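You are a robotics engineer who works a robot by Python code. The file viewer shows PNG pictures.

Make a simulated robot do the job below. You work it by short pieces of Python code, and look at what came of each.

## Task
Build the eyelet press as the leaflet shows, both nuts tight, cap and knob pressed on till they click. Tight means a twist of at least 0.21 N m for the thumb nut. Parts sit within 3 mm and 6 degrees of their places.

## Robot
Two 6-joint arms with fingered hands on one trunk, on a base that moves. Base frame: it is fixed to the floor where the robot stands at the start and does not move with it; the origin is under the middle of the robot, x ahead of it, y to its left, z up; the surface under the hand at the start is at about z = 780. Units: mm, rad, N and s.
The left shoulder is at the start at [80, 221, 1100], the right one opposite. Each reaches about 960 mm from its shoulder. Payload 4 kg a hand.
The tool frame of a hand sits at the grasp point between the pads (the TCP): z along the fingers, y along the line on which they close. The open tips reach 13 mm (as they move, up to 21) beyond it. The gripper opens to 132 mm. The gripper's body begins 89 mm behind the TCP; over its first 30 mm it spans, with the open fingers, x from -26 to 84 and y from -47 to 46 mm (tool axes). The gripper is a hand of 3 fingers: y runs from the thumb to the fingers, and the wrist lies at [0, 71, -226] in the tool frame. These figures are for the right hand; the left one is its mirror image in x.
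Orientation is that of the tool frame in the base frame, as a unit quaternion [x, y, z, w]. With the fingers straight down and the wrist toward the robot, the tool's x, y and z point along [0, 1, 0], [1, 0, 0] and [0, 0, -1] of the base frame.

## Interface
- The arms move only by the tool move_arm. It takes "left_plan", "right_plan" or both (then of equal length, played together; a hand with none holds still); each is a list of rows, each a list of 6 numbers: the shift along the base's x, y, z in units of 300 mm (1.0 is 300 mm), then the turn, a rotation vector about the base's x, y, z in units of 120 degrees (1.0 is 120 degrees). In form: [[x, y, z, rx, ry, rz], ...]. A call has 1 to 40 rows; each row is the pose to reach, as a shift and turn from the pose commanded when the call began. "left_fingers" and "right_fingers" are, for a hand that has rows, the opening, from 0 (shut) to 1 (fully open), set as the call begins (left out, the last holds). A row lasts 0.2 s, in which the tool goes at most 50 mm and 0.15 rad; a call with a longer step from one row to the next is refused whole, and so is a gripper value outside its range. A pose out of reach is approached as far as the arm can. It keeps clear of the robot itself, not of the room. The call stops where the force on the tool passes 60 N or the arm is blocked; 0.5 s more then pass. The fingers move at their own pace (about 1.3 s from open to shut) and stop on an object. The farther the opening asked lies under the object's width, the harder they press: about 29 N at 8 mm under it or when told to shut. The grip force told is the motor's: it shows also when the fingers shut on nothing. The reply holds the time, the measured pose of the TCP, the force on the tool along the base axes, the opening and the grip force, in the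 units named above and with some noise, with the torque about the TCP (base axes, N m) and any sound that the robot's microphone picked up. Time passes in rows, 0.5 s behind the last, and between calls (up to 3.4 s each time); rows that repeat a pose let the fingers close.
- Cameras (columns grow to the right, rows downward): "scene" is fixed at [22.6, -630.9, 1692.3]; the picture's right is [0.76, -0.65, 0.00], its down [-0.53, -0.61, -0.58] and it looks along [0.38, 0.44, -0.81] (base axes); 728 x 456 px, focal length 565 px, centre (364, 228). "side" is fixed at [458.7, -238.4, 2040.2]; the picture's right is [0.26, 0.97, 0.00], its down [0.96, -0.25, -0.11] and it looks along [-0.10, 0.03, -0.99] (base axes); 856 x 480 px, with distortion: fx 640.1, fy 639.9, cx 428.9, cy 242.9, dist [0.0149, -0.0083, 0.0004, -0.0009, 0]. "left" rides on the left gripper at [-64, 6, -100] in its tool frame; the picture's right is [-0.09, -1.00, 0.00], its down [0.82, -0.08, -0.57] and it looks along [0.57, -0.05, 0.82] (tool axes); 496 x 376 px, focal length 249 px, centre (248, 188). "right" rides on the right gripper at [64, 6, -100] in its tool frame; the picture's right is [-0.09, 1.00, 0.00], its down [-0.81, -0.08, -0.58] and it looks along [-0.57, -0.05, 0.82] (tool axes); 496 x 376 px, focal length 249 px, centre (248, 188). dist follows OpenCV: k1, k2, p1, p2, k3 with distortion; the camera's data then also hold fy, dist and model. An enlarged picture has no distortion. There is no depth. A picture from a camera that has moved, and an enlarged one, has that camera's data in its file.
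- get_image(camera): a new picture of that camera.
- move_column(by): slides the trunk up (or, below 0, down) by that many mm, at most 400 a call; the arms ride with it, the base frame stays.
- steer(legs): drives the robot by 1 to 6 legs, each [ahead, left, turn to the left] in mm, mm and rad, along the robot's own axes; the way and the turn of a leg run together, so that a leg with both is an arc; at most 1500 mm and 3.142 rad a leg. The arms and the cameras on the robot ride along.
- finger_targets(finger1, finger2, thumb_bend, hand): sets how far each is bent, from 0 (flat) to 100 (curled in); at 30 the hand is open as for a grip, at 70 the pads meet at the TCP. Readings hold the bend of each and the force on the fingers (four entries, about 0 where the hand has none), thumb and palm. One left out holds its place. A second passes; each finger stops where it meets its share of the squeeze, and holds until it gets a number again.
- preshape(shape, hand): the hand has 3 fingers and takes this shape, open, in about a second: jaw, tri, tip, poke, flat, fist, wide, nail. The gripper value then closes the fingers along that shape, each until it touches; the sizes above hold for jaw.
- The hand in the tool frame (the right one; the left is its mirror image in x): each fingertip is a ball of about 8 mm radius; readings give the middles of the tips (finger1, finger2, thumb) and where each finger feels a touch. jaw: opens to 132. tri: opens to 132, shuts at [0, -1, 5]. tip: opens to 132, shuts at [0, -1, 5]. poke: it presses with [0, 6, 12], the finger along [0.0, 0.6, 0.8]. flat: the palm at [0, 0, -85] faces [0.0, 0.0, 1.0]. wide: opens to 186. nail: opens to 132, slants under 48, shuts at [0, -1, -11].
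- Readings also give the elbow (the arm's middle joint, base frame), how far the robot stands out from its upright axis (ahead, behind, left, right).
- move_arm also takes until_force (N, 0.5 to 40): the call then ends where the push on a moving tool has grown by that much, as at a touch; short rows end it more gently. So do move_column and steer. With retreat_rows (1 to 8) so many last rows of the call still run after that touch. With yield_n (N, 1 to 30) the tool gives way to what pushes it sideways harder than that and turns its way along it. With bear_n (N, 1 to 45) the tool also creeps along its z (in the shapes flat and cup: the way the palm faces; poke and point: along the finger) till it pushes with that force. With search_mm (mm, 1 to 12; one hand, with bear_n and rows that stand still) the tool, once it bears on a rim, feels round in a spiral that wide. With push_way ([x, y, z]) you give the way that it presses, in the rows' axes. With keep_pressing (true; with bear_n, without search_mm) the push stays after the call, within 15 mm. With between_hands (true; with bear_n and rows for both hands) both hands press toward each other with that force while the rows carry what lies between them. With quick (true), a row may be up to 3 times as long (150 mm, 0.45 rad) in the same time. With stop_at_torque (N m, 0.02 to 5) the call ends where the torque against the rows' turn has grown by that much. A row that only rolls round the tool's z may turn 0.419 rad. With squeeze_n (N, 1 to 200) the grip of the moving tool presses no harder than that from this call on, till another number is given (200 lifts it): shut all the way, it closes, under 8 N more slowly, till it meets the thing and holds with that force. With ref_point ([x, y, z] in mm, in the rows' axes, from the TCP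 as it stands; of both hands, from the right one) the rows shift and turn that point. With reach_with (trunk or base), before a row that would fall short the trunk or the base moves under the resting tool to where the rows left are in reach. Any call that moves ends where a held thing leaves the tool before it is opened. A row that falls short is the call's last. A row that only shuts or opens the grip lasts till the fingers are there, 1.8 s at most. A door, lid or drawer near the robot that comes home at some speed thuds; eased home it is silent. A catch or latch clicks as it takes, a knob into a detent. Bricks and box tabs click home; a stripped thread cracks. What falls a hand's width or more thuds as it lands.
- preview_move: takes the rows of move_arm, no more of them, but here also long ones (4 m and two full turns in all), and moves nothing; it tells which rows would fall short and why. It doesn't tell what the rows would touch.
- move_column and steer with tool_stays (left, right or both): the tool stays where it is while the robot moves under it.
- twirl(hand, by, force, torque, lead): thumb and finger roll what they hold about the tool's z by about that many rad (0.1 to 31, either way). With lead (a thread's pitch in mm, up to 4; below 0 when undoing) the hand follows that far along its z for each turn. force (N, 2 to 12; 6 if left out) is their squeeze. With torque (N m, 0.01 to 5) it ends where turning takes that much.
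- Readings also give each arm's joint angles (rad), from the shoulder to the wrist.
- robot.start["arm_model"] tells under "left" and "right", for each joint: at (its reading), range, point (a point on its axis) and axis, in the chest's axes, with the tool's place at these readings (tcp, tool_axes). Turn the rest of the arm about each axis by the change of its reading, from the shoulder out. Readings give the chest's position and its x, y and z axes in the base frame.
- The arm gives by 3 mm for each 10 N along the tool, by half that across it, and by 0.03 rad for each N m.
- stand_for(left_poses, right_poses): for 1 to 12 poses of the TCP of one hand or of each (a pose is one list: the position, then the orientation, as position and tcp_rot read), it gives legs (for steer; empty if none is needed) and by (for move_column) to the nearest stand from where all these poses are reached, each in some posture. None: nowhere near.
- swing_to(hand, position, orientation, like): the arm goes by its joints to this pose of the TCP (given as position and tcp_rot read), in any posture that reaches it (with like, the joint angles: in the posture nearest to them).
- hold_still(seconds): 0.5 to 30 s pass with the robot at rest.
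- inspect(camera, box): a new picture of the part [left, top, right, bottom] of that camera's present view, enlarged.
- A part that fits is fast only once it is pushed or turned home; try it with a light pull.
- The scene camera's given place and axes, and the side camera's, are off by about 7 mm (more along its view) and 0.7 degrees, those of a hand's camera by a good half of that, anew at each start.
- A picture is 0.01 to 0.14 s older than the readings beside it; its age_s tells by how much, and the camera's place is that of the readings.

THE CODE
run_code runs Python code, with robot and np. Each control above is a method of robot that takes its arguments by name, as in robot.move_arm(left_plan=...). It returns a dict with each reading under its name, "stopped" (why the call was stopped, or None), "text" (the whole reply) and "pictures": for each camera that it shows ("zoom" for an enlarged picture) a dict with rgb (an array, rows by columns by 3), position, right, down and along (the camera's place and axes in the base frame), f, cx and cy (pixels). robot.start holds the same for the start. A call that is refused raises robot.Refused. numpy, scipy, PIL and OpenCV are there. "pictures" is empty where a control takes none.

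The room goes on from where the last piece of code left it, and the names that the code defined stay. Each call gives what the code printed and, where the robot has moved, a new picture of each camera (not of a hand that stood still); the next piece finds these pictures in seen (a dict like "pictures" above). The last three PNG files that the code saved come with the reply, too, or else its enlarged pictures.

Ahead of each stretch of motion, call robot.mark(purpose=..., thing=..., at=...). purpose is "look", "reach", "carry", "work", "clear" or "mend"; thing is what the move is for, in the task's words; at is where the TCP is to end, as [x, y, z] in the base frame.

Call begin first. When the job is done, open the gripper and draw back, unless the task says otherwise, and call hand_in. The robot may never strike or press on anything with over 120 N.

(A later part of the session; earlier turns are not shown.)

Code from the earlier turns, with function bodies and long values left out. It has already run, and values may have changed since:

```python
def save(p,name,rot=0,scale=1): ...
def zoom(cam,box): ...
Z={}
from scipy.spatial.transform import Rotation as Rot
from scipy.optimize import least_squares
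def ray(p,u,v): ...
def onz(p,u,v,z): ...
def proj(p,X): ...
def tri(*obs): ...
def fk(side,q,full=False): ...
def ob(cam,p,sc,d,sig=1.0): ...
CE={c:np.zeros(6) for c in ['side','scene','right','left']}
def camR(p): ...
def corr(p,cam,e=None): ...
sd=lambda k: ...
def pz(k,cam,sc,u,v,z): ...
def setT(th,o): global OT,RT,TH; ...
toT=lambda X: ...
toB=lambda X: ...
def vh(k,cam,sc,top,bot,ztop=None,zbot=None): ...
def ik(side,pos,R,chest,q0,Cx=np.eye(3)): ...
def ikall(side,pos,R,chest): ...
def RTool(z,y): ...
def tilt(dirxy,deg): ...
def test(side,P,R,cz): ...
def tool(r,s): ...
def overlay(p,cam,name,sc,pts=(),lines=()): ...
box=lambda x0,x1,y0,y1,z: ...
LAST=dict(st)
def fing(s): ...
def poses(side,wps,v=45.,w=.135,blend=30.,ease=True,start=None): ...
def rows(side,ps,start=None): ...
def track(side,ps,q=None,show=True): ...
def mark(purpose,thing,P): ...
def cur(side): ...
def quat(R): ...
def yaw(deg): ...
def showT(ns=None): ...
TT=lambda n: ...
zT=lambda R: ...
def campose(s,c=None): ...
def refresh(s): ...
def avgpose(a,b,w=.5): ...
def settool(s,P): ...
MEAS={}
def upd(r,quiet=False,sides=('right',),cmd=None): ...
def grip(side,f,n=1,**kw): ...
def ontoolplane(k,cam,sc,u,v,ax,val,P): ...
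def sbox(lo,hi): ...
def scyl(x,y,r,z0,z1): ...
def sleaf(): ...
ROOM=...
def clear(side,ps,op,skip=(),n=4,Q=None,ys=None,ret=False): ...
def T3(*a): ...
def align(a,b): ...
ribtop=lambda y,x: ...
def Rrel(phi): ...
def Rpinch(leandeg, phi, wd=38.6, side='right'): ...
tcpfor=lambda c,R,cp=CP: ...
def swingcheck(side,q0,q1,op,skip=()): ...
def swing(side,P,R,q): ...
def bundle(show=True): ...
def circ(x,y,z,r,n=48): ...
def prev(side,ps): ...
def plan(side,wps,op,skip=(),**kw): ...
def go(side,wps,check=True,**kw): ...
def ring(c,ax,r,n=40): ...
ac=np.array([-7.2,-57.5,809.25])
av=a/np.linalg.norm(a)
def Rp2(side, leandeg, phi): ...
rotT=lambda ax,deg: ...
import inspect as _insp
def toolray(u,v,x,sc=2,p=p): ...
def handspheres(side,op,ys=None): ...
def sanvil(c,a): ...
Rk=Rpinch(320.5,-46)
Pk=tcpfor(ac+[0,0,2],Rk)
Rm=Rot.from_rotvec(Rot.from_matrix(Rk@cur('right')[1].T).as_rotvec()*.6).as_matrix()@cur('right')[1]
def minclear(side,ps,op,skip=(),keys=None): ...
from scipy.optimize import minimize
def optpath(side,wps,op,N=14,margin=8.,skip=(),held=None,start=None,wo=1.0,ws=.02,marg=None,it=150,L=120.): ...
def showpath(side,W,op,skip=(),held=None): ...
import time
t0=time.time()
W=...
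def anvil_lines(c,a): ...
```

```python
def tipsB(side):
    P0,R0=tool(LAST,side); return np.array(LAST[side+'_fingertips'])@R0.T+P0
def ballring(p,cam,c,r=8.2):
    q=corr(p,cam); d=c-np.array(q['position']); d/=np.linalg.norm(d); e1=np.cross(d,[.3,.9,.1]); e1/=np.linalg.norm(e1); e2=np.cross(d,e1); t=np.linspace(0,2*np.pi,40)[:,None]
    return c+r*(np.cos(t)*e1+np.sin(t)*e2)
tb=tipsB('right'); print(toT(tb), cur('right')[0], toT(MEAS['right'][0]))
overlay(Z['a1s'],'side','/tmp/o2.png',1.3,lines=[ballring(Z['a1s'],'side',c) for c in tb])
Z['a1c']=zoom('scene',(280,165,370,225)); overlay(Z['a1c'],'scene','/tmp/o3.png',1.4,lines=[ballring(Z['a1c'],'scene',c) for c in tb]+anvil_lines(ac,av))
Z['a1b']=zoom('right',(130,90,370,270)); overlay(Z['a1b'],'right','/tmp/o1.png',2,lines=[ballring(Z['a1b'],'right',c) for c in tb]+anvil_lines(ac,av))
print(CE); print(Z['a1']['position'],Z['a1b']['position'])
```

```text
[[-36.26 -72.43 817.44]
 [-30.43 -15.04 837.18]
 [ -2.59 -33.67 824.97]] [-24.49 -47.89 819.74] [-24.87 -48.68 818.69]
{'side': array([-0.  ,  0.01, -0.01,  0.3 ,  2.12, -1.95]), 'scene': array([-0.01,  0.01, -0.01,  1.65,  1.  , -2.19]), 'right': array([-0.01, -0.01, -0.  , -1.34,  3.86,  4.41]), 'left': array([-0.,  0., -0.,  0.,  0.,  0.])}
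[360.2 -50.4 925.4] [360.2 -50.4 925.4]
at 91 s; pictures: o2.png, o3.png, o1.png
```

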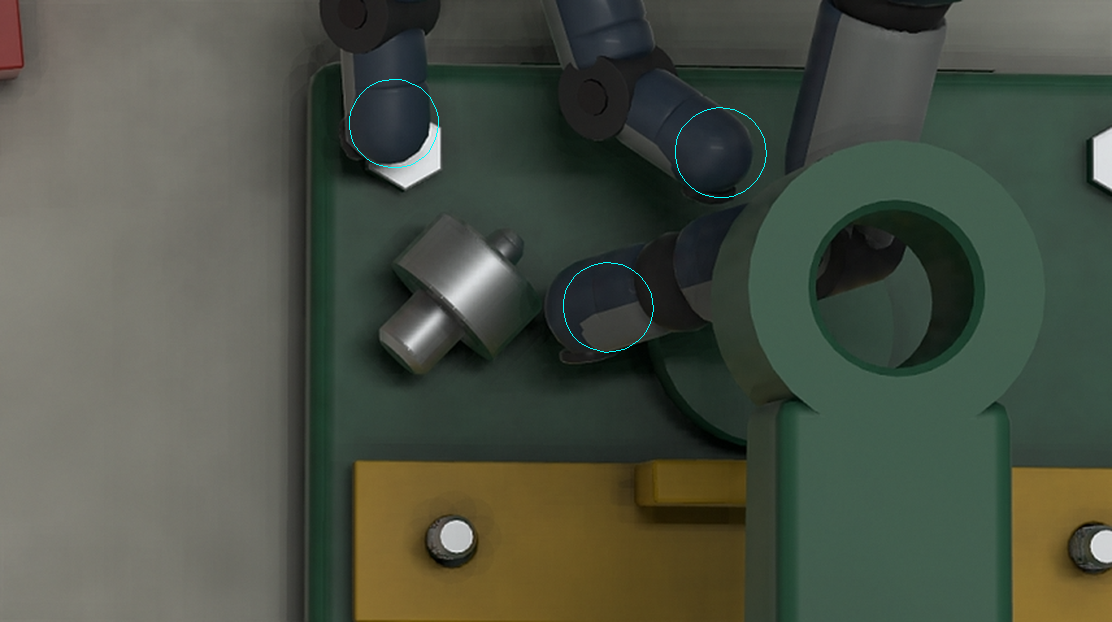

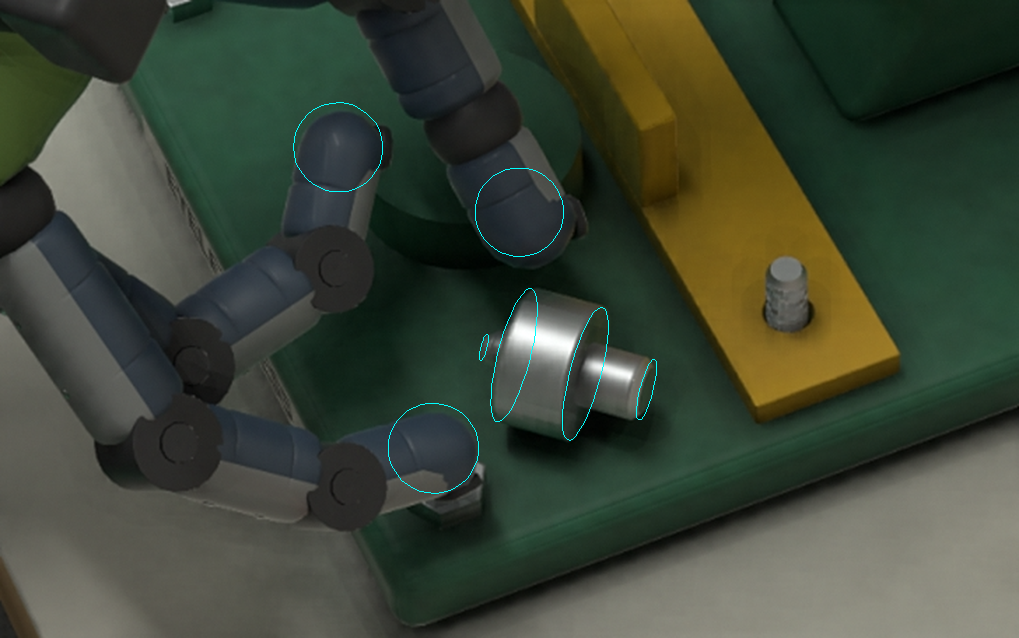

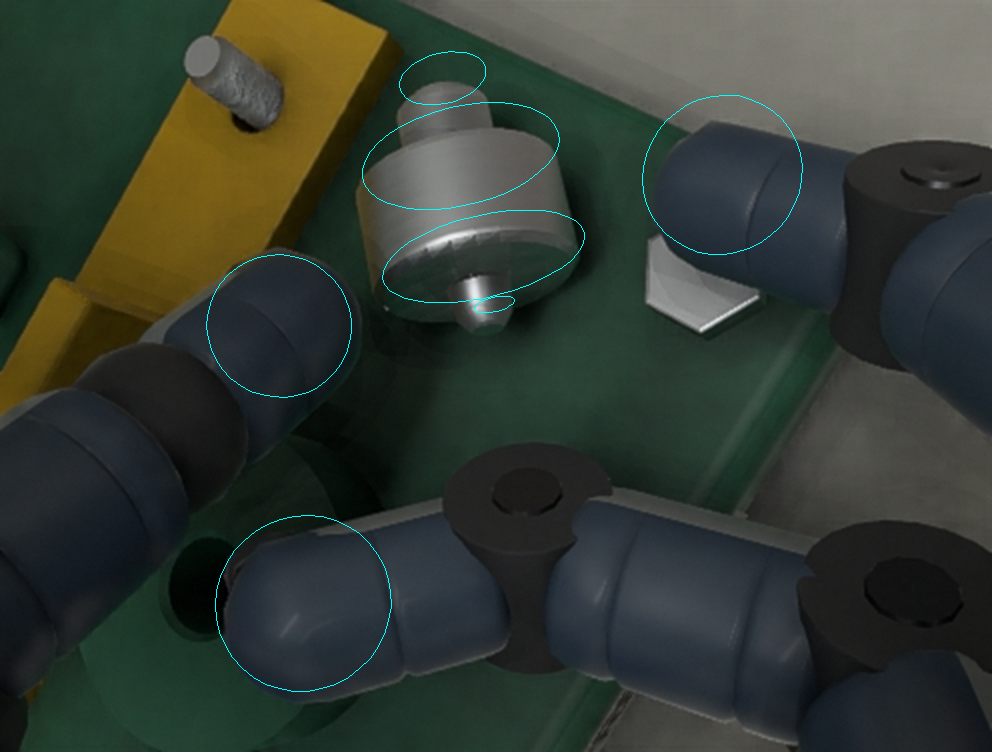

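```python
settool('right',(toB([-24.6,-49.0,819.2]),cur('right')[1]))
r=go('right',W[14:],v=6,w=.05,blend=3,until_force=4); fing('right')
def tipview(side,boxs,boxc,extra=(),hand=(130,90,370,270)):
    tb=tipsB(side)
    for cam,box,nm,sc in(('side',boxs,'s',1.2),('scene',boxc,'c',1.3),(side,hand,'h',1.8)):
        if box is None: continue
        Z['v'+nm]=zoom(cam,box); overlay(Z['v'+nm],cam,f'/tmp/v{nm}.png',sc,lines=[ballring(Z['v'+nm],cam,c) for c in tb]+list(extra))
tipview('right',(470,245,550,305),(280,165,370,225),anvil_lines(ac,av))
```

```text
t 92.8 stopped: None
right T [-12.27 -51.39 810.7 ] z [0.535, -0.482, -0.693] y [-0.782, -0.593, -0.191] F [ 0.13 -1.21 -0.1 ] M [-0.   -0.03 -0.01] open 36.5 grip 0.1 q [-0.95 -0.05  1.26 -1.27 -1.1  -2.22]
  > right joints allow a turn about the tool's z of: [1.745, -0.524]
right bend [60.0, 92.0, 60.0] ff [0.0, 0.0, 0.0, 0.0, 0.1, 0.0] tips [[12.5, 23.8, 4.8], [-12.0, -20.4, -29.3], [-1.0, -26.3, 4.1]]
at 93 s; pictures: scene, right, side, vs.png, vc.png, vh.png
```

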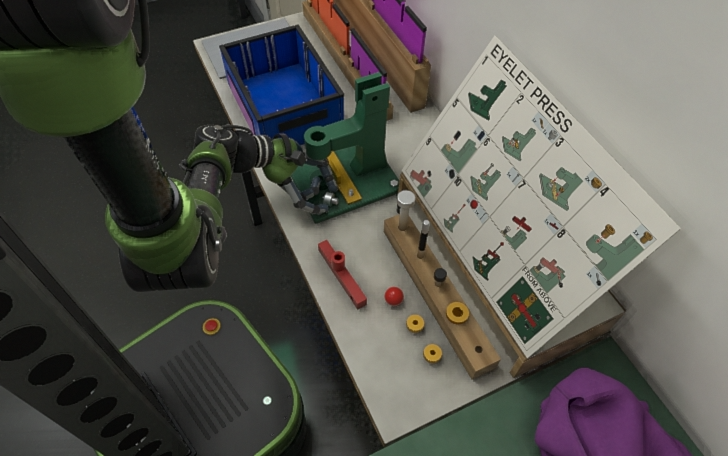

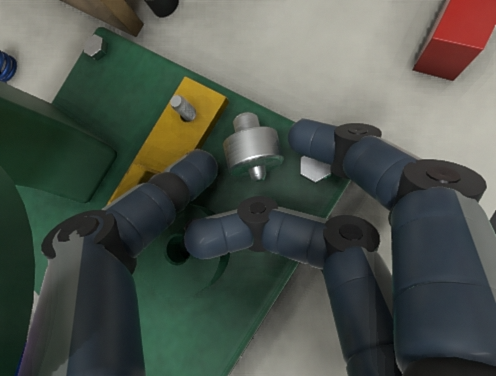

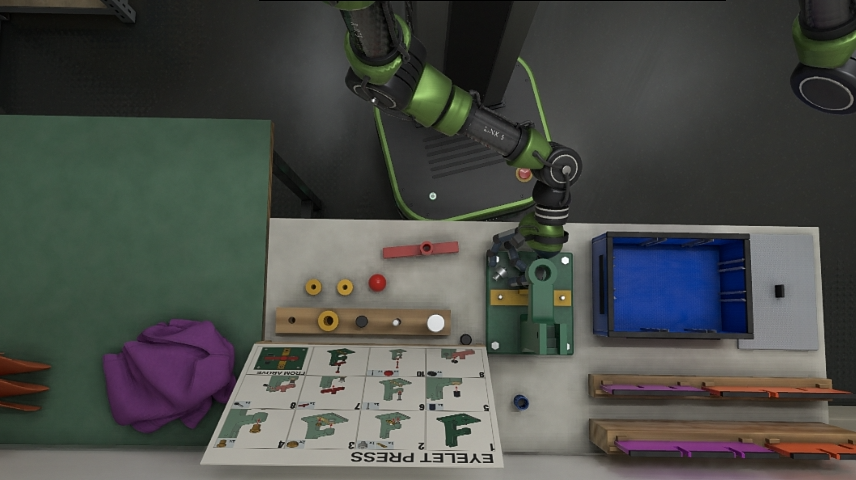

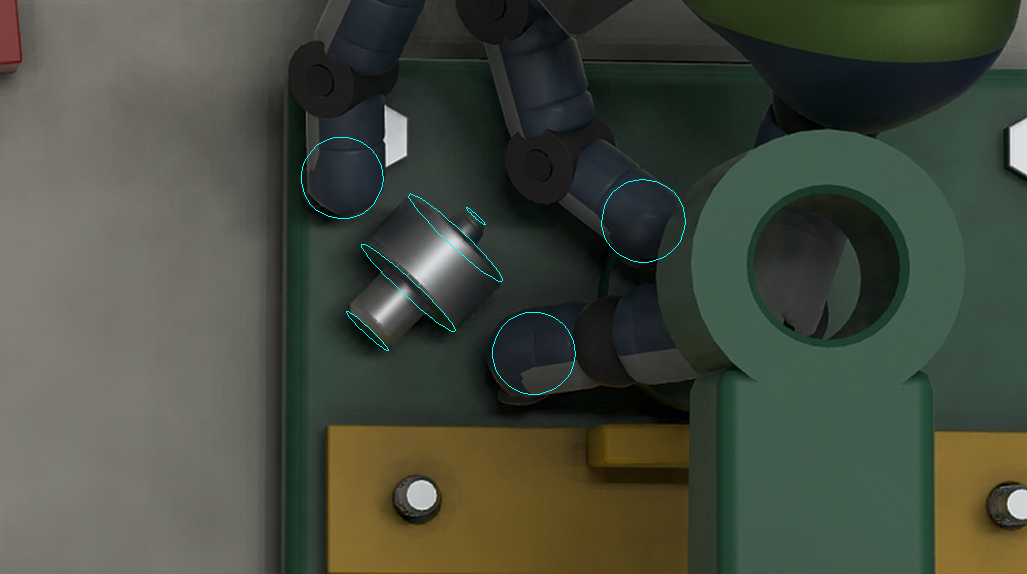

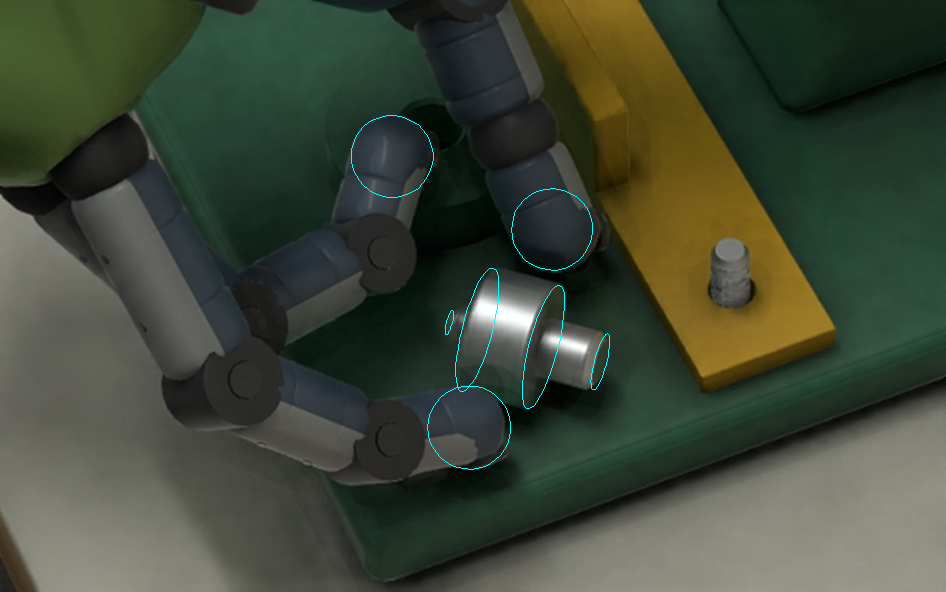

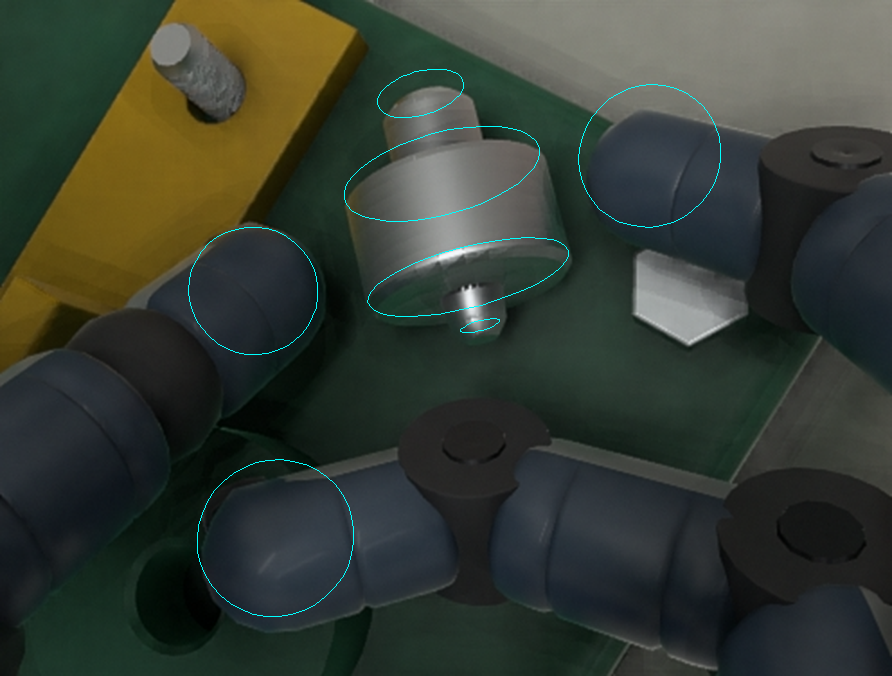

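```python
r=upd(robot.finger_targets(hand='right',finger1=66,thumb_bend=66)); fing('right'); print(LAST.get('right_touch'),[k for k in LAST if k.startswith('right')])
tipview('right',(470,245,550,305),(280,165,370,225),anvil_lines(ac,av))
```

```text
t 93.9 stopped: None
right T [-12.18 -50.19 810.97] z [0.536, -0.483, -0.693] y [-0.782, -0.593, -0.191] F [-0.66 -1.01  2.7 ] M [-0.01 -0.02 -0.03] open 21.8 grip 11.4 q [-0.95 -0.05  1.26 -1.27 -1.1  -2.22]
  > right_mean force: [0.14, 0.26, 1.27]
  > right_touch: [[9.5, 12.9, 6.8], -, [1.6, -10.9, 4.8]]
right bend [63.0, 92.0, 66.0] ff [11.5, 0.0, 0.0, 0.0, 11.4, 0.0] tips [[12.1, 18.6, 6.9], [-12.3, -19.2, -28.8], [0.3, -17.5, 4.2]]
[[9.5, 12.9, 6.8], None, [1.6, -10.9, 4.8]] ['right_position', 'right_tcp_rot', 'right_force', 'right_moment', 'right_opening', 'right_finger_force', 'right_shape', 'right_bend', 'right_finger forces', 'right_fingertips', 'right_joint angles', 'right_elbow', "right joints allow a turn about the tool's z of", 'right_mean force', 'right_touch', 'right hand out of reach, approached as far as the arm can']
at 94 s; pictures: scene, right, side, vs.png, vc.png, vh.png
```

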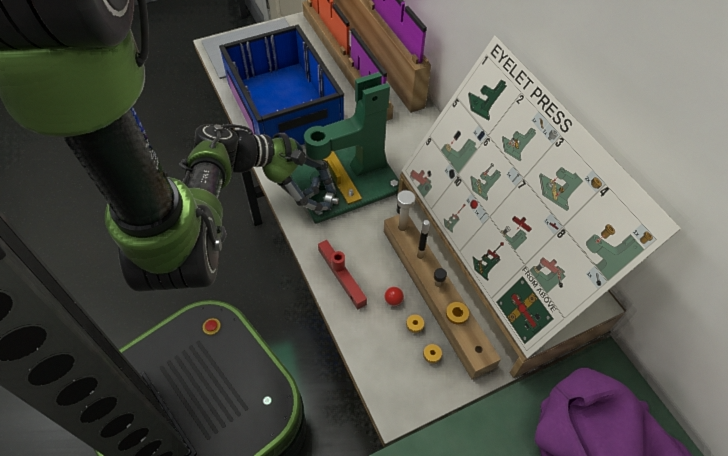

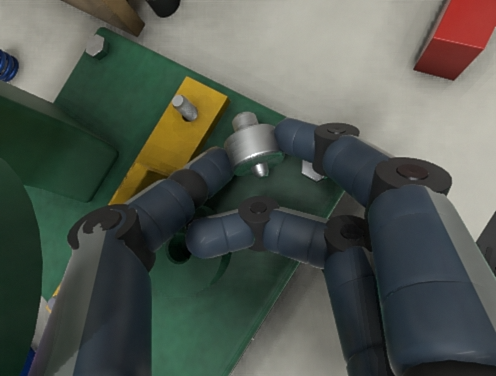

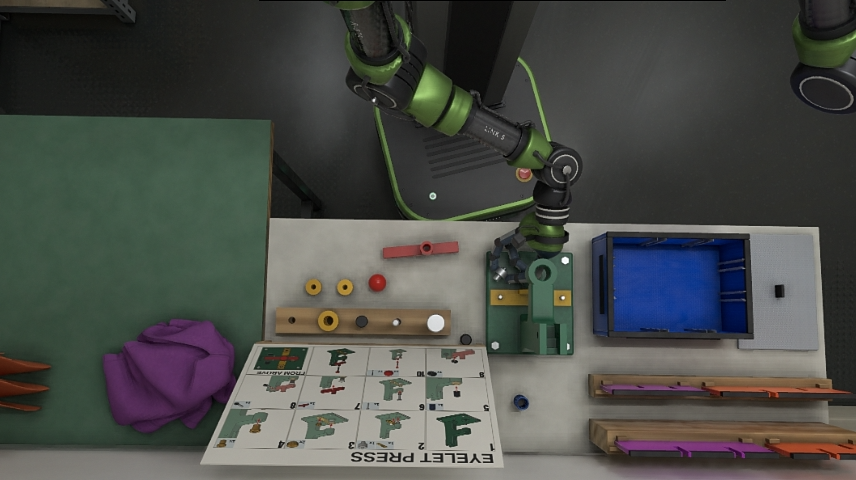

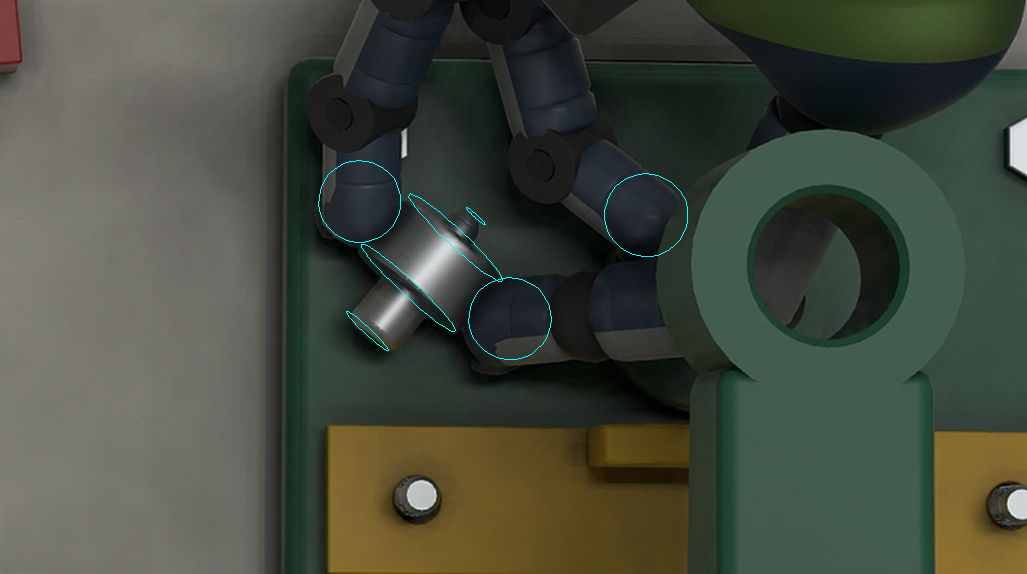

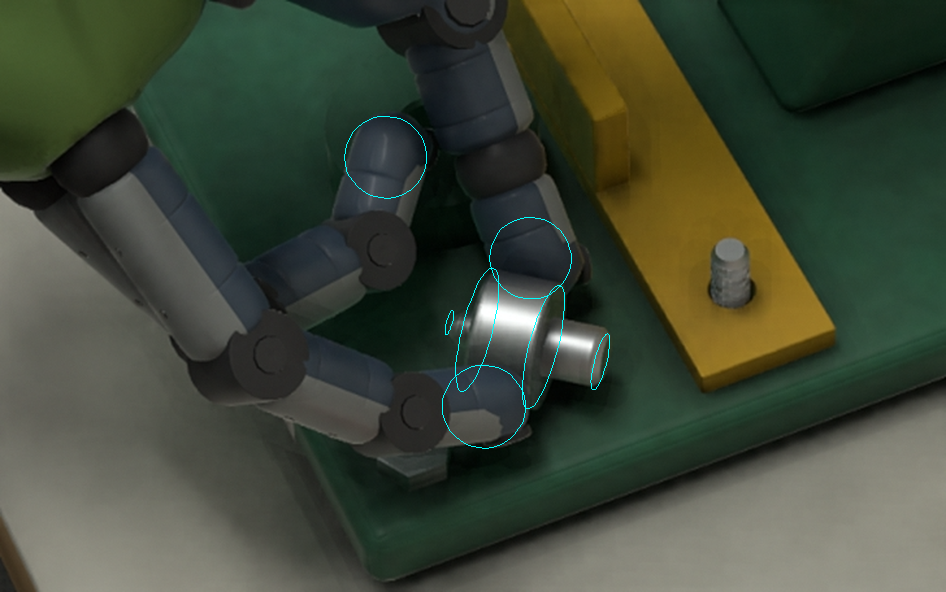

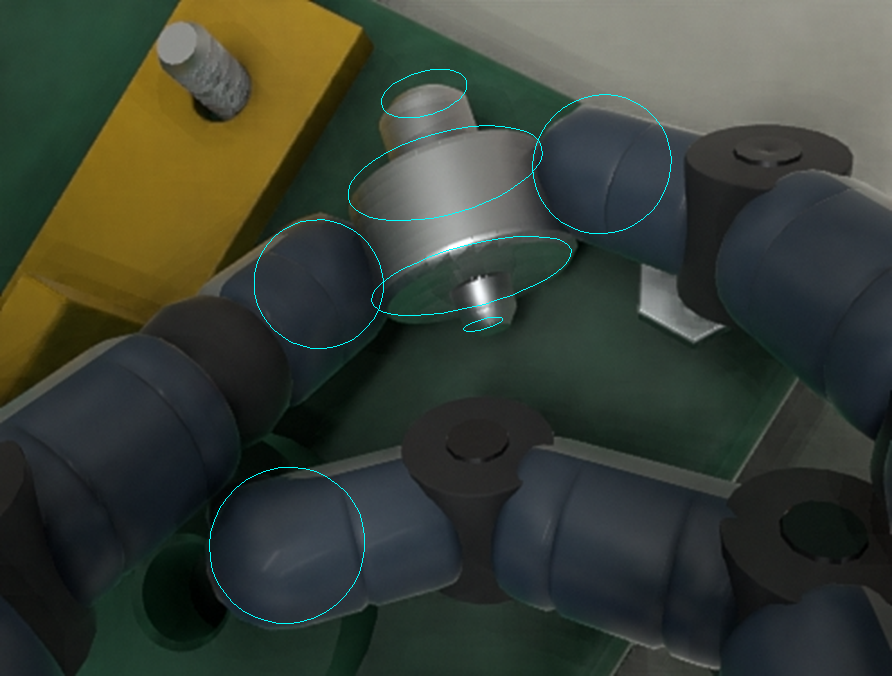

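```python
P0,R0=cur('right'); cA=np.array([6.0,0.6,5.5]); aA=R0.T@RT@np.array([-0.745,0.667,0]); aA/=np.linalg.norm(aA); print(aA, P0+RT.T@R0@cA)
def heldanvil(c,a):
    e1=np.cross(a,[0,1,0]); e1/=np.linalg.norm(e1); e2=np.cross(a,e1); S=[];r=[]
    for t in np.linspace(0,2*np.pi,8,endpoint=False): S.append(c+6.5*(np.cos(t)*e1+np.sin(t)*e2)); r.append(7)
    S+=[c-a*13.5,c+a*10]; r+=[5.75,3]
    return np.array(S),np.array(r)
HA=heldanvil(cA,aA); ROOM.pop('anvil',None)
def Rup(lean,a):
    # anvil axis a (tool frame) points up; the hand leans toward `lean`
    zt=np.array([0,0,1.]); h=-(zt-a*(a@zt)); h/=np.linalg.norm(h); d=np.array([np.cos(np.radians(lean)),np.sin(np.radians(lean)),0]); up=np.array([0,0,1.])
    return RT@np.array([up,d,np.cross(up,d)]).T@np.array([a,h,np.cross(a,h)])
for lean in(170,180,190,200,210,220):
    R=Rup(lean,aA); print(lean,zT(R),[q[[0,1,3,4,5,6]].round(2).tolist() for q in ikall('right',toB(tcpfor([-.5,-.5,820],R,cA)),R,np.array(LAST['chest position']))])
    showpath('right',[(tcpfor([-.5,-.5,z],R,cA),R) for z in(834,820)],22)
```

```text
[-0.67  0.19 -0.72] [ -7.79 -57.06 811.22]
170 [ 0.68 -0.12 -0.72] [[-0.88, 0.15, 1.18, -0.61, -1.9, 0.27], [-0.88, 0.15, 1.18, 2.53, 1.9, -2.88]]
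[ -0.6  -2.7 841.9] [ 0.68 -0.12 -0.72] [0.36 0.91 0.19] [(-4.0, 'head', 'f2c'), (12.8, 'boss', 'nail'), (12.8, 'rib', 'nail')]
[ -0.6  -2.7 827.9] [ 0.68 -0.12 -0.72] [0.36 0.91 0.19] [(-1.2, 'boss', 'nail'), (3.3, 'head', 'f2c'), (12.0, 'rib', 'nail')]
180 [ 0.69 -0.   -0.72] [[-0.88, 0.07, 1.28, -0.69, -1.81, 0.12]]
[ -0.3  -2.7 841.9] [ 0.69 -0.   -0.72] [0.19 0.96 0.19] [(-3.9, 'head', 'f2c'), (12.8, 'boss', 'nail'), (16.0, 'rib', 'nail')]
[ -0.3  -2.7 827.9] [ 0.69 -0.   -0.72] [0.19 0.96 0.19] [(-1.2, 'boss', 'nail'), (3.4, 'head', 'f2c'), (12.9, 'plate', 'nail')]
190 [ 0.68  0.12 -0.72] [[-0.88, -0.01, 1.36, -0.76, -1.7, -0.02]]
[  0.1  -2.6 841.9] [ 0.68  0.12 -0.72] [0.02 0.98 0.19] [(-3.8, 'head', 'f2c'), (12.2, 'rib', 'nail'), (12.8, 'boss', 'nail')]
[  0.1  -2.6 827.9] [ 0.68  0.12 -0.72] [0.02 0.98 0.19] [(-1.2, 'boss', 'nail'), (3.5, 'head', 'f2c'), (11.3, 'rib', 'nail')]
200 [ 0.65  0.24 -0.72] [[-0.86, -0.08, 1.44, -0.81, -1.57, -0.16], [-0.86, -0.08, 1.44, 2.33, 1.57, 2.98]]
[  0.5  -2.5 841.9] [ 0.65  0.24 -0.72] [-0.15  0.97  0.19] [(-3.6, 'head', 'f2c'), (9.0, 'rib', 'nail'), (12.8, 'boss', 'nail')]
[  0.5  -2.5 827.9] [ 0.65  0.24 -0.72] [-0.15  0.97  0.19] [(-1.2, 'boss', 'nail'), (3.6, 'head', 'f2c'), (7.7, 'rib', 'nail')]
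210 [ 0.6   0.35 -0.72] [[-0.82, -0.15, 1.5, -0.84, -1.42, -0.3], [-0.82, -0.15, 1.5, 2.3, 1.42, 2.84]]
[  0.8  -2.3 841.9] [ 0.6   0.35 -0.72] [-0.31  0.93  0.19] [(-3.5, 'head', 'f2c'), (6.4, 'rib', 'nail'), (12.8, 'boss', 'nail')]
[  0.8  -2.3 827.9] [ 0.6   0.35 -0.72] [-0.31  0.93  0.19] [(-1.2, 'boss', 'nail'), (3.7, 'head', 'f2c'), (4.7, 'rib', 'nail')]
220 [ 0.53  0.45 -0.72] [[-0.76, -0.2, 1.55, -0.86, -1.24, -0.45], [-0.76, -0.2, 1.55, 2.28, 1.24, 2.69]]
[  1.1  -2.  841.9] [ 0.53  0.45 -0.72] [-0.47  0.86  0.19] [(-3.4, 'head', 'f2c'), (4.7, 'rib', 'nail'), (12.8, 'boss', 'nail')]
[  1.1  -2.  827.9] [ 0.53  0.45 -0.72] [-0.47  0.86  0.19] [(-1.2, 'boss', 'nail'), (2.2, 'rib', 'nail'), (3.8, 'head', 'f2c')]
at 94 s; pictures: none, as the robot has not moved
```

```python
def anvpose(zs,tiltdeg,lean=185,xy=(-.5,-.5),a=None,c=None):
    a=aA if a is None else a; c=cA if c is None else c
    d=np.array([np.cos(np.radians(lean)),np.sin(np.radians(lean)),0]); R=rotT(np.cross([0,0,1.],d),tiltdeg)@Rup(lean,a)
    return tcpfor([xy[0],xy[1],zs],R,c-a*19),R
showpath('right',[anvpose(*x) for x in[(815,9),(811,7),(808,5),(805,3),(802,1)]],22)
Pe,Re=anvpose(816,9,xy=(-3,-1))
Rm=Rot.from_rotvec(Rot.from_matrix(Re@R0.T).as_rotvec()*.55).as_matrix()@R0
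W=optpath('right',[(P0+[-8,0,12],R0),((-42,-40,842),Rm),(Pe+[-15,-3,3],Re),(Pe,Re)],22,N=18,margin=12,held=HA,marg={'plate':8,'bolt':6,'boss':7,'rib':8},it=80)
showpath('right',W,22,held=HA)
```

```text
[ -4.3  -3.  841.6] [ 0.79  0.07 -0.6 ] [0.08 0.97 0.22] [(3.9, 'head', 'f2c'), (13.1, 'boss', 'nail'), (16.8, 'rib', 'nail')]
[ -3.3  -3.  837.7] [ 0.77  0.07 -0.63] [0.09 0.97 0.21] [(5.1, 'head', 'f2c'), (9.1, 'boss', 'nail'), (15.3, 'rib', 'nail')]
[ -2.4  -2.9 834.8] [ 0.75  0.07 -0.66] [0.09 0.97 0.2 ] [(4.5, 'head', 'f2c'), (6.0, 'boss', 'nail'), (14.6, 'rib', 'nail')]
[ -1.5  -2.8 831.8] [ 0.73  0.06 -0.68] [0.1  0.98 0.2 ] [(2.9, 'boss', 'nail'), (4.5, 'head', 'f2c'), (14.0, 'rib', 'nail')]
[ -0.5  -2.7 828.9] [ 0.7   0.06 -0.71] [0.11 0.98 0.19] [(-0.2, 'boss', 'nail'), (4.4, 'head', 'f2c'), (13.5, 'rib', 'nail')]
[-21.7 -54.7 818.8] [ 0.6  -0.48 -0.64] [-0.77 -0.56 -0.31] [(6.5, 'bolt', 'nail'), (9.6, 'plate', 'held'), (10.1, 'head', 'th')]
[-30.5 -57.8 823.9] [ 0.64 -0.47 -0.6 ] [-0.76 -0.5  -0.42] [(9.7, 'bolt', 'held'), (11.3, 'head', 'th'), (14.1, 'plate', 'nail')]
[-38.2 -59.4 828. ] [ 0.67 -0.46 -0.58] [-0.74 -0.43 -0.52] [(11.1, 'head', 'th'), (13.3, 'bolt', 'held'), (15.9, 'plate', 'nail')]
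[-44.7 -59.6 831.4] [ 0.69 -0.45 -0.57] [-0.72 -0.34 -0.6 ] [(14.2, 'head', 'th'), (16.1, 'bolt', 'held'), (17.0, 'plate', 'nail')]
[-50.2 -58.4 834.3] [ 0.7  -0.43 -0.58] [-0.7  -0.23 -0.68] [(18.5, 'plate', 'nail'), (19.1, 'bolt', 'held'), (20.3, 'head', 'th')]
[-54.6 -56.2 836.6] [ 0.7  -0.4  -0.59] [-0.67 -0.1  -0.73] [(20.3, 'plate', 'nail'), (22.2, 'bolt', 'held'), (27.3, 'head', 'th')]
[-57.9 -53.  838.6] [ 0.71 -0.36 -0.61] [-0.64  0.03 -0.77] [(21.8, 'plate', 'nail'), (24.9, 'bolt', 'nail'), (32.2, 'table', 'f1')]
[-59.9 -49.2 840.4] [ 0.72 -0.31 -0.62] [-0.6   0.17 -0.78] [(22.9, 'plate', 'nail'), (27.7, 'bolt', 'nail'), (32.1, 'table', 'f1')]
[-60.7 -45.  841.9] [ 0.73 -0.26 -0.63] [-0.56  0.31 -0.77] [(23.4, 'plate', 'nail'), (28.1, 'bolt', 'held'), (32.4, 'table', 'f1')]
[-60.4 -40.5 843.2] [ 0.73 -0.21 -0.64] [-0.51  0.45 -0.73] [(23.4, 'plate', 'nail'), (28.2, 'bolt', 'held'), (32.4, 'table', 'nail')]
[-58.9 -35.7 844.3] [ 0.74 -0.17 -0.65] [-0.46  0.58 -0.67] [(23.0, 'plate', 'nail'), (28.6, 'bolt', 'held'), (32.4, 'table', 'nail')]
[-56.1 -30.9 844.9] [ 0.75 -0.12 -0.65] [-0.4  0.7 -0.6] [(21.2, 'plate', 'nail'), (29.6, 'bolt', 'held'), (32.8, 'table', 'nail')]
[-51.9 -26.1 845.4] [ 0.76 -0.08 -0.64] [-0.34  0.8  -0.5 ] [(19.6, 'plate', 'nail'), (31.2, 'bolt', 'held'), (32.4, 'boss', 'nail')]
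[-46.1 -21.4 845.4] [ 0.77 -0.04 -0.63] [-0.27  0.88 -0.38] [(19.6, 'plate', 'nail'), (25.0, 'boss', 'nail'), (30.5, 'head', 'f2c')]
[-38.9 -16.8 845.2] [ 0.78 -0.01 -0.62] [-0.19  0.95 -0.25] [(18.7, 'boss', 'nail'), (21.2, 'plate', 'nail'), (25.3, 'head', 'f2c')]
[-30.1 -12.1 844.7] [ 0.79  0.02 -0.62] [-0.11  0.99 -0.1 ] [(10.1, 'boss', 'held'), (19.7, 'head', 'f2c'), (21.6, 'plate', 'held')]
[-19.4  -7.6 844. ] [ 0.79  0.05 -0.61] [-0.02  1.    0.05] [(6.4, 'boss', 'held'), (12.8, 'head', 'f2c'), (20.5, 'plate', 'held')]
[ -6.8  -3.5 842.6] [ 0.79  0.07 -0.6 ] [0.08 0.97 0.22] [(4.3, 'head', 'f2c'), (5.1, 'boss', 'held'), (19.2, 'plate', 'held')]
at 94 s; pictures: none, as the robot has not moved
```

```python
W1=[(P0+[-2.5,0,4],R0)]+W[:15]
ps=plan('right',W1,22,v=14,w=.09,blend=4)
mark('carry','anvil',anvpose(802,1)[0])
r=go('right',W1,v=14,w=.09,blend=4); fing('right'); print(LAST['right_touch'])
def anvT(side='right'):
    P,R=cur(side); return P+RT.T@R@cA, RT.T@R@aA
c,a=anvT(); print(c,a)
tipview('right',(490,225,570,285),(270,150,360,210),anvil_lines(c,a))
```

```text
27 rows, max err 0.0 qmin [-1.19 -0.06  1.08 -1.54 -1.93 -2.2 ] qmax [-0.97 -0.    1.26 -1.08 -1.13 -0.18] qend [-1.09 -0.    1.25 -1.08 -1.91 -0.18] max dq 0.1
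clear: [('bolt', (5.8, 'nail', 0)), ('head', (7.4, 'th', 0)), ('boss', (8.2, 'thtip', 0)), ('plate', (8.9, 'nail', 0)), ('rib', (11.5, 'th', 0)), ('fence', (17.2, 'nail', 0))]
preview: every row is in reach
t 99.9 stopped: None
right T [-38.29 -16.55 844.38] z [0.782, -0.009, -0.623] y [-0.188, 0.95, -0.249] F [-0.46 -0.96 -0.2 ] M [ 0.04  0.02 -0.01] open 21.8 grip 11.5 q [-1.1  -0.01  1.25 -1.08 -1.91 -0.18]
  > right_touch: [[9.7, 13.8, 6.0], -, [1.9, -11.2, 5.2]]
  > right joints allow a turn about the tool's z of: [3.142, -2.618]
right bend [63.0, 92.0, 67.0] ff [11.7, 0.0, 0.0, 0.0, 11.3, 0.1] tips [[12.1, 18.6, 6.9], [-12.3, -19.2, -28.8], [0.3, -17.5, 4.2]]
[[9.7, 13.8, 6.0], None, [1.9, -11.2, 5.2]]
[-38.09 -18.06 836.87] [-0.2   0.39  0.9 ]
at 100 s; pictures: scene, right, side, vs.png, vc.png, vh.png
```

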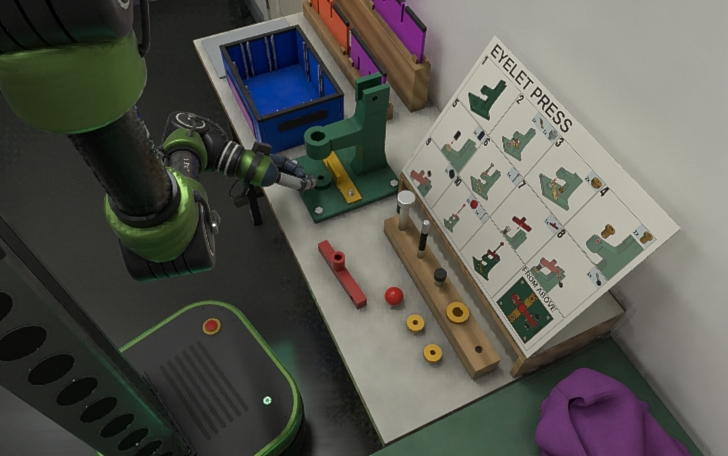

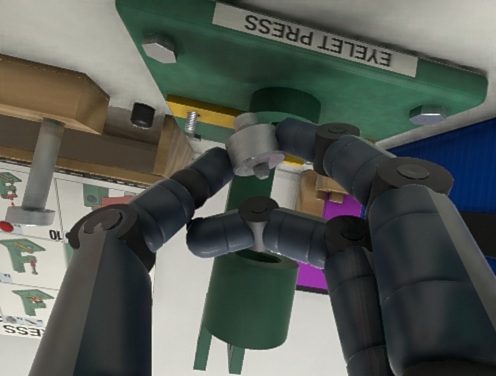

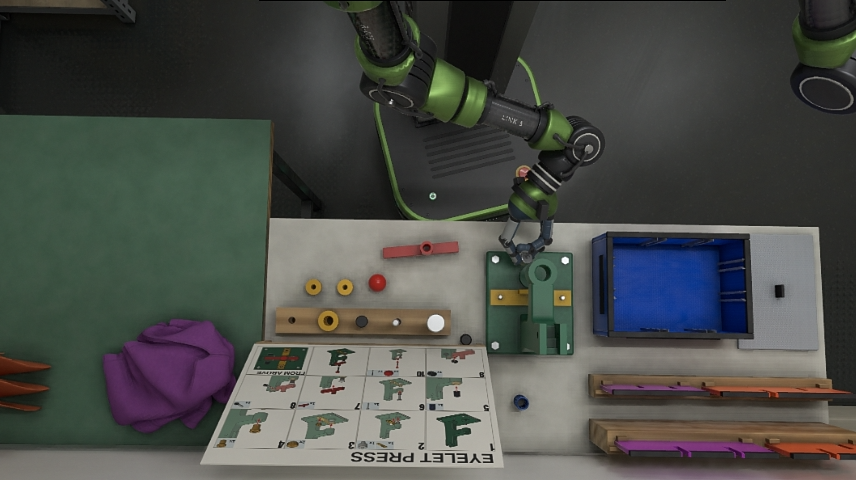

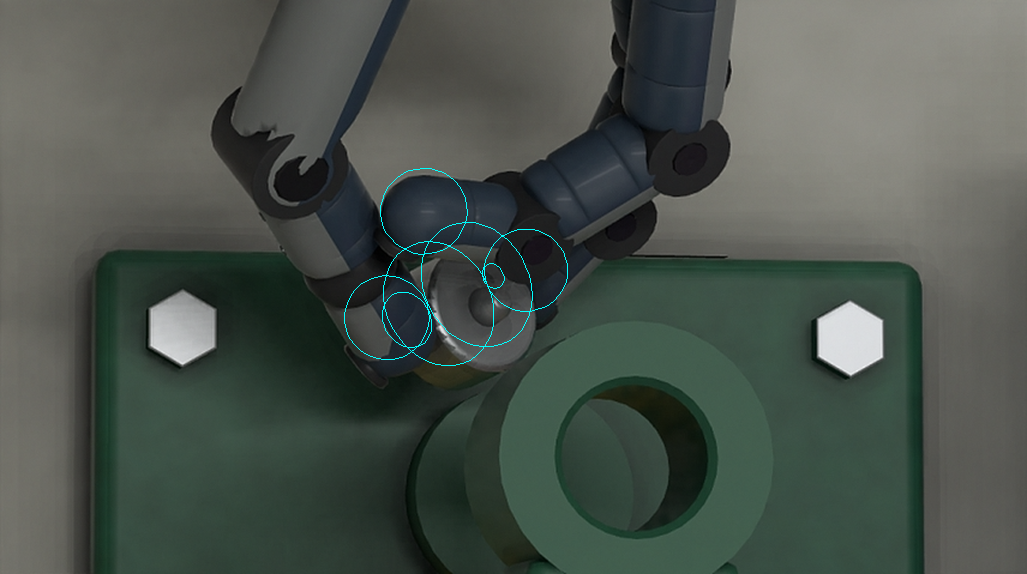

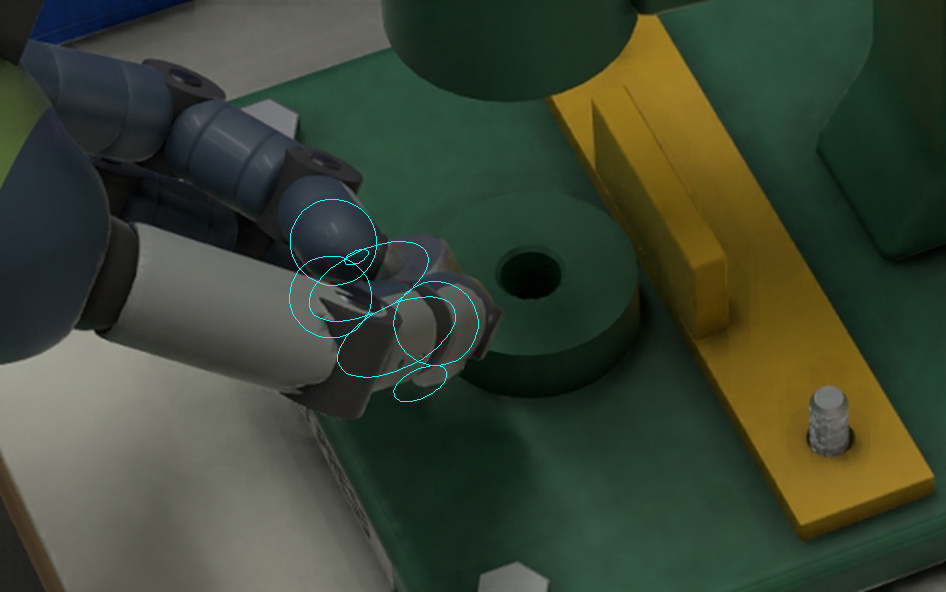

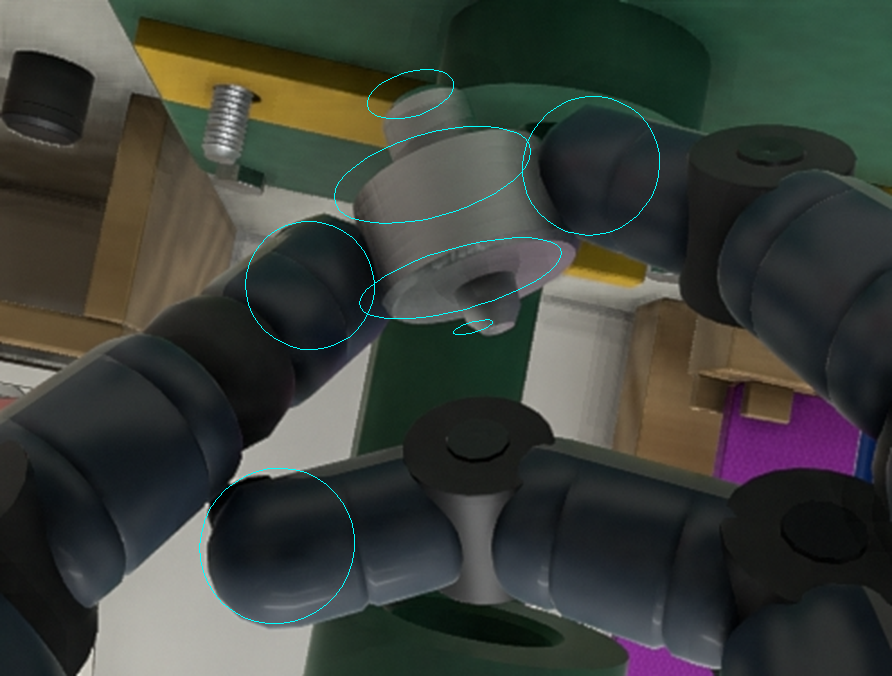

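```python
Z['b1s']=zoom('side',(505,245,550,275)); save(Z['b1s'],'/tmp/b1s.png',scale=1.3)
Z['b1c']=zoom('scene',(290,165,335,195)); save(Z['b1c'],'/tmp/b1c.png',scale=1.4)
Z['b1h']=zoom('right',(200,95,310,190)); save(Z['b1h'],'/tmp/b1h.png',scale=2)
print([Z[k]['rgb'].shape for k in('b1s','b1c','b1h')])
```

```text
[(479, 856, 3), (456, 728, 3), (376, 496, 3)]
at 100 s; pictures: b1s.png, b1c.png, b1h.png
```

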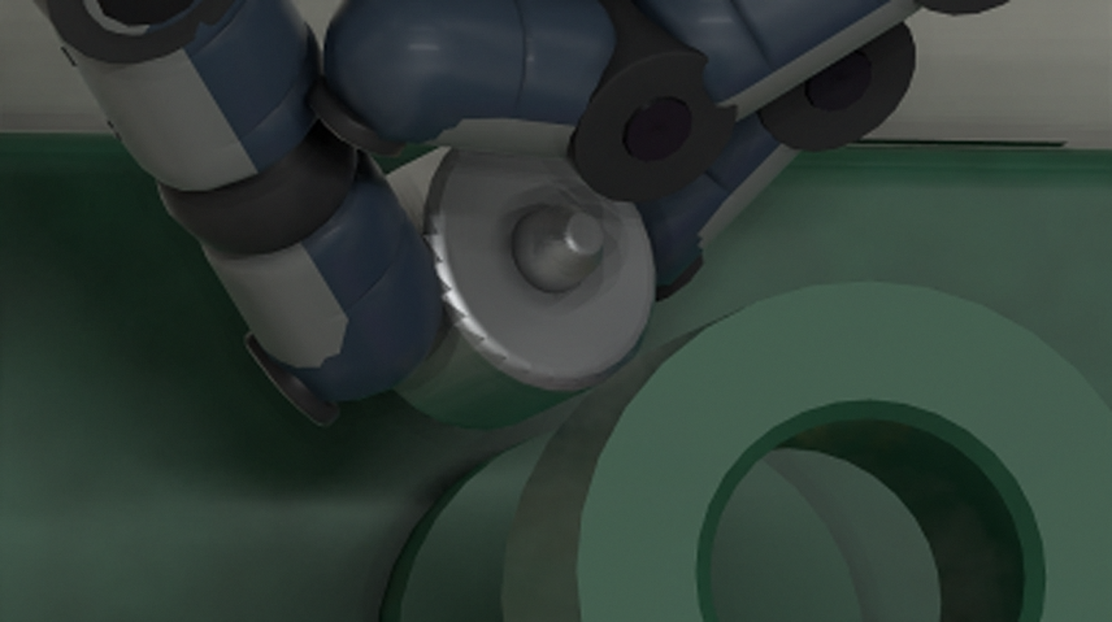

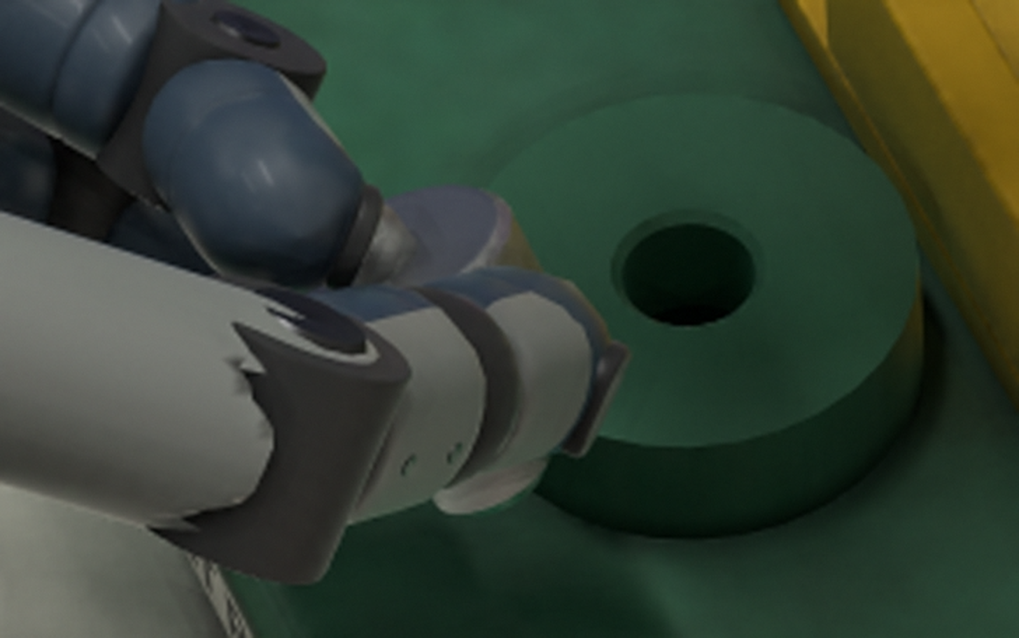

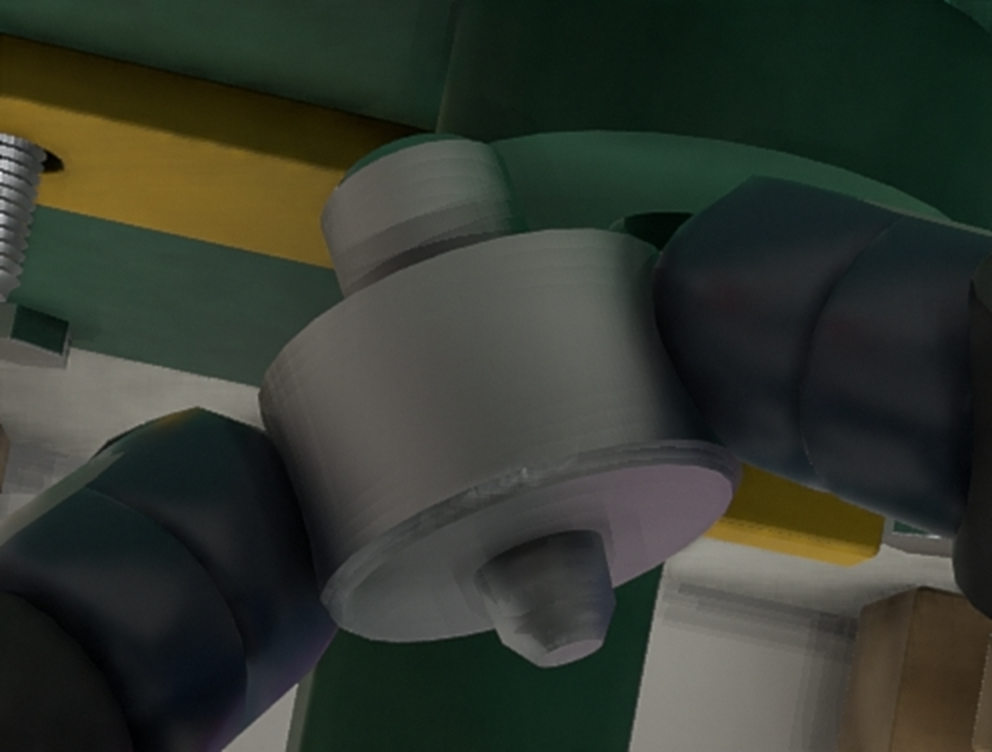

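```python
def fitaxis(obs,c0,a0,hs=1.5,wa=0.,show=True):
    """obs: (key,cam,scale,h,r,[(u,v)..]) pixels on a ring of radius r at height h along the axis"""
    a0=np.array(a0,float);a0/=np.linalg.norm(a0); e1=np.cross(a0,[.3,.5,.2]); e1/=np.linalg.norm(e1); e2=np.cross(a0,e1)
    def un(x): a=a0+e1*x[3]+e2*x[4]; return np.array(c0,float)+x[:3],a/np.linalg.norm(a)
    def f(x):
        c,a=un(x); o=list(x[5:]/hs*.3)+list(x[3:5]*wa)
        for k,cam,sc,h,r,uv in obs:
            q=corr(Z[k],cam); cc=c+a*h+(x[5:] if cam in('left','right') else 0)
            mm=np.linalg.norm(toB(cc)-np.array(q['position']))/q['f']/sc
            U=(proj(q,ring(cc,a,max(r,1e-4),n=720))+.5)*sc-.5
            for p in uv:
                if r==0: o+=list((U[0]-p)*mm)
                else: o.append(np.linalg.norm(U-p,axis=1).min()*mm)
        return np.array(o)
    s=least_squares(f,np.zeros(8),diff_step=None,x_scale=[1,1,1,.05,.05,1,1,1],loss='soft_l1',f_scale=.4); c,a=un(s.x)
    if show: print('c',c,'a',a.round(3).tolist(),'handcam shift',s.x[5:],'rms',np.sqrt((s.fun[5:]**2).mean()).round(2),'max',np.abs(s.fun[5:]).max().round(2))
    return c,a
obs=[('b1s','side',1.3,6.3,12.75,[(424,225),(437,290),(480,360),(545,389),(600,377),(640,335),(655,280),(645,220),(445,155)]),
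('b1s','side',1.3,-6.5,12.75,[(400,392),(440,420),(490,428)]),('b1s','side',1.3,13,0,[(584,232)]),('b1s','side',1.3,7,0,[(555,249)]),
('b1c','scene',1.4,6.3,12.75,[(400,196),(460,186),(500,200),(514,228)]),('b1c','scene',1.4,-18.3,5.5,[(440,505),(470,513),(520,492),(545,465)]),
('b1h','right',2,6.3,12.75,[(322,598),(370,540),(450,495),(560,455),(660,441),(738,468),(400,641),(345,625)]),
('b1h','right',2,-6.5,12.75,[(261,395),(300,335),(400,275),(500,240),(590,229)]),('b1h','right',2,-18,5.75,[(322,215),(370,165),(430,142),(490,145)]),('b1h','right',2,13,0,[(568,652)])]
c1,a1=fitaxis(obs,c+[3,0,0],a)
P,R=cur('right'); print('in tool',R.T@RT@(c1-P),R.T@RT@a1,'was',cA,aA,'meas',toT(MEAS['right'][0]),P)
overlay(Z['b1s'],'side','/tmp/o1.png',1,lines=anvil_lines(c1,a1)+[circ(-.5,-.5,810.65,22.5),circ(0,0,931,25)])
overlay(Z['b1c'],'scene','/tmp/o2.png',1.2,lines=anvil_lines(c1,a1)+[circ(-.5,-.5,810.65,22.5),circ(-.5,-.5,810.65,7.3)])
overlay(Z['b1h'],'right','/tmp/o3.png',1.5,lines=anvil_lines(c1,a1)+[circ(-.5,-.5,810.65,22.5),circ(-.5,-.5,810.65,7.3)])
```

```text
c [-33.39 -16.82 836.43] a [-0.235, 0.429, 0.872] handcam shift [-2.87  1.49  0.03] rms 0.31 max 0.95
in tool [3.14 0.99 9.44] [-0.64  0.23 -0.73] was [6.  0.6 5.5] [-0.67  0.19 -0.72] meas [-38.29 -16.55 844.38] [-38.71 -16.7  844.89]
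at 100 s; pictures: o1.png, o2.png, o3.png
```

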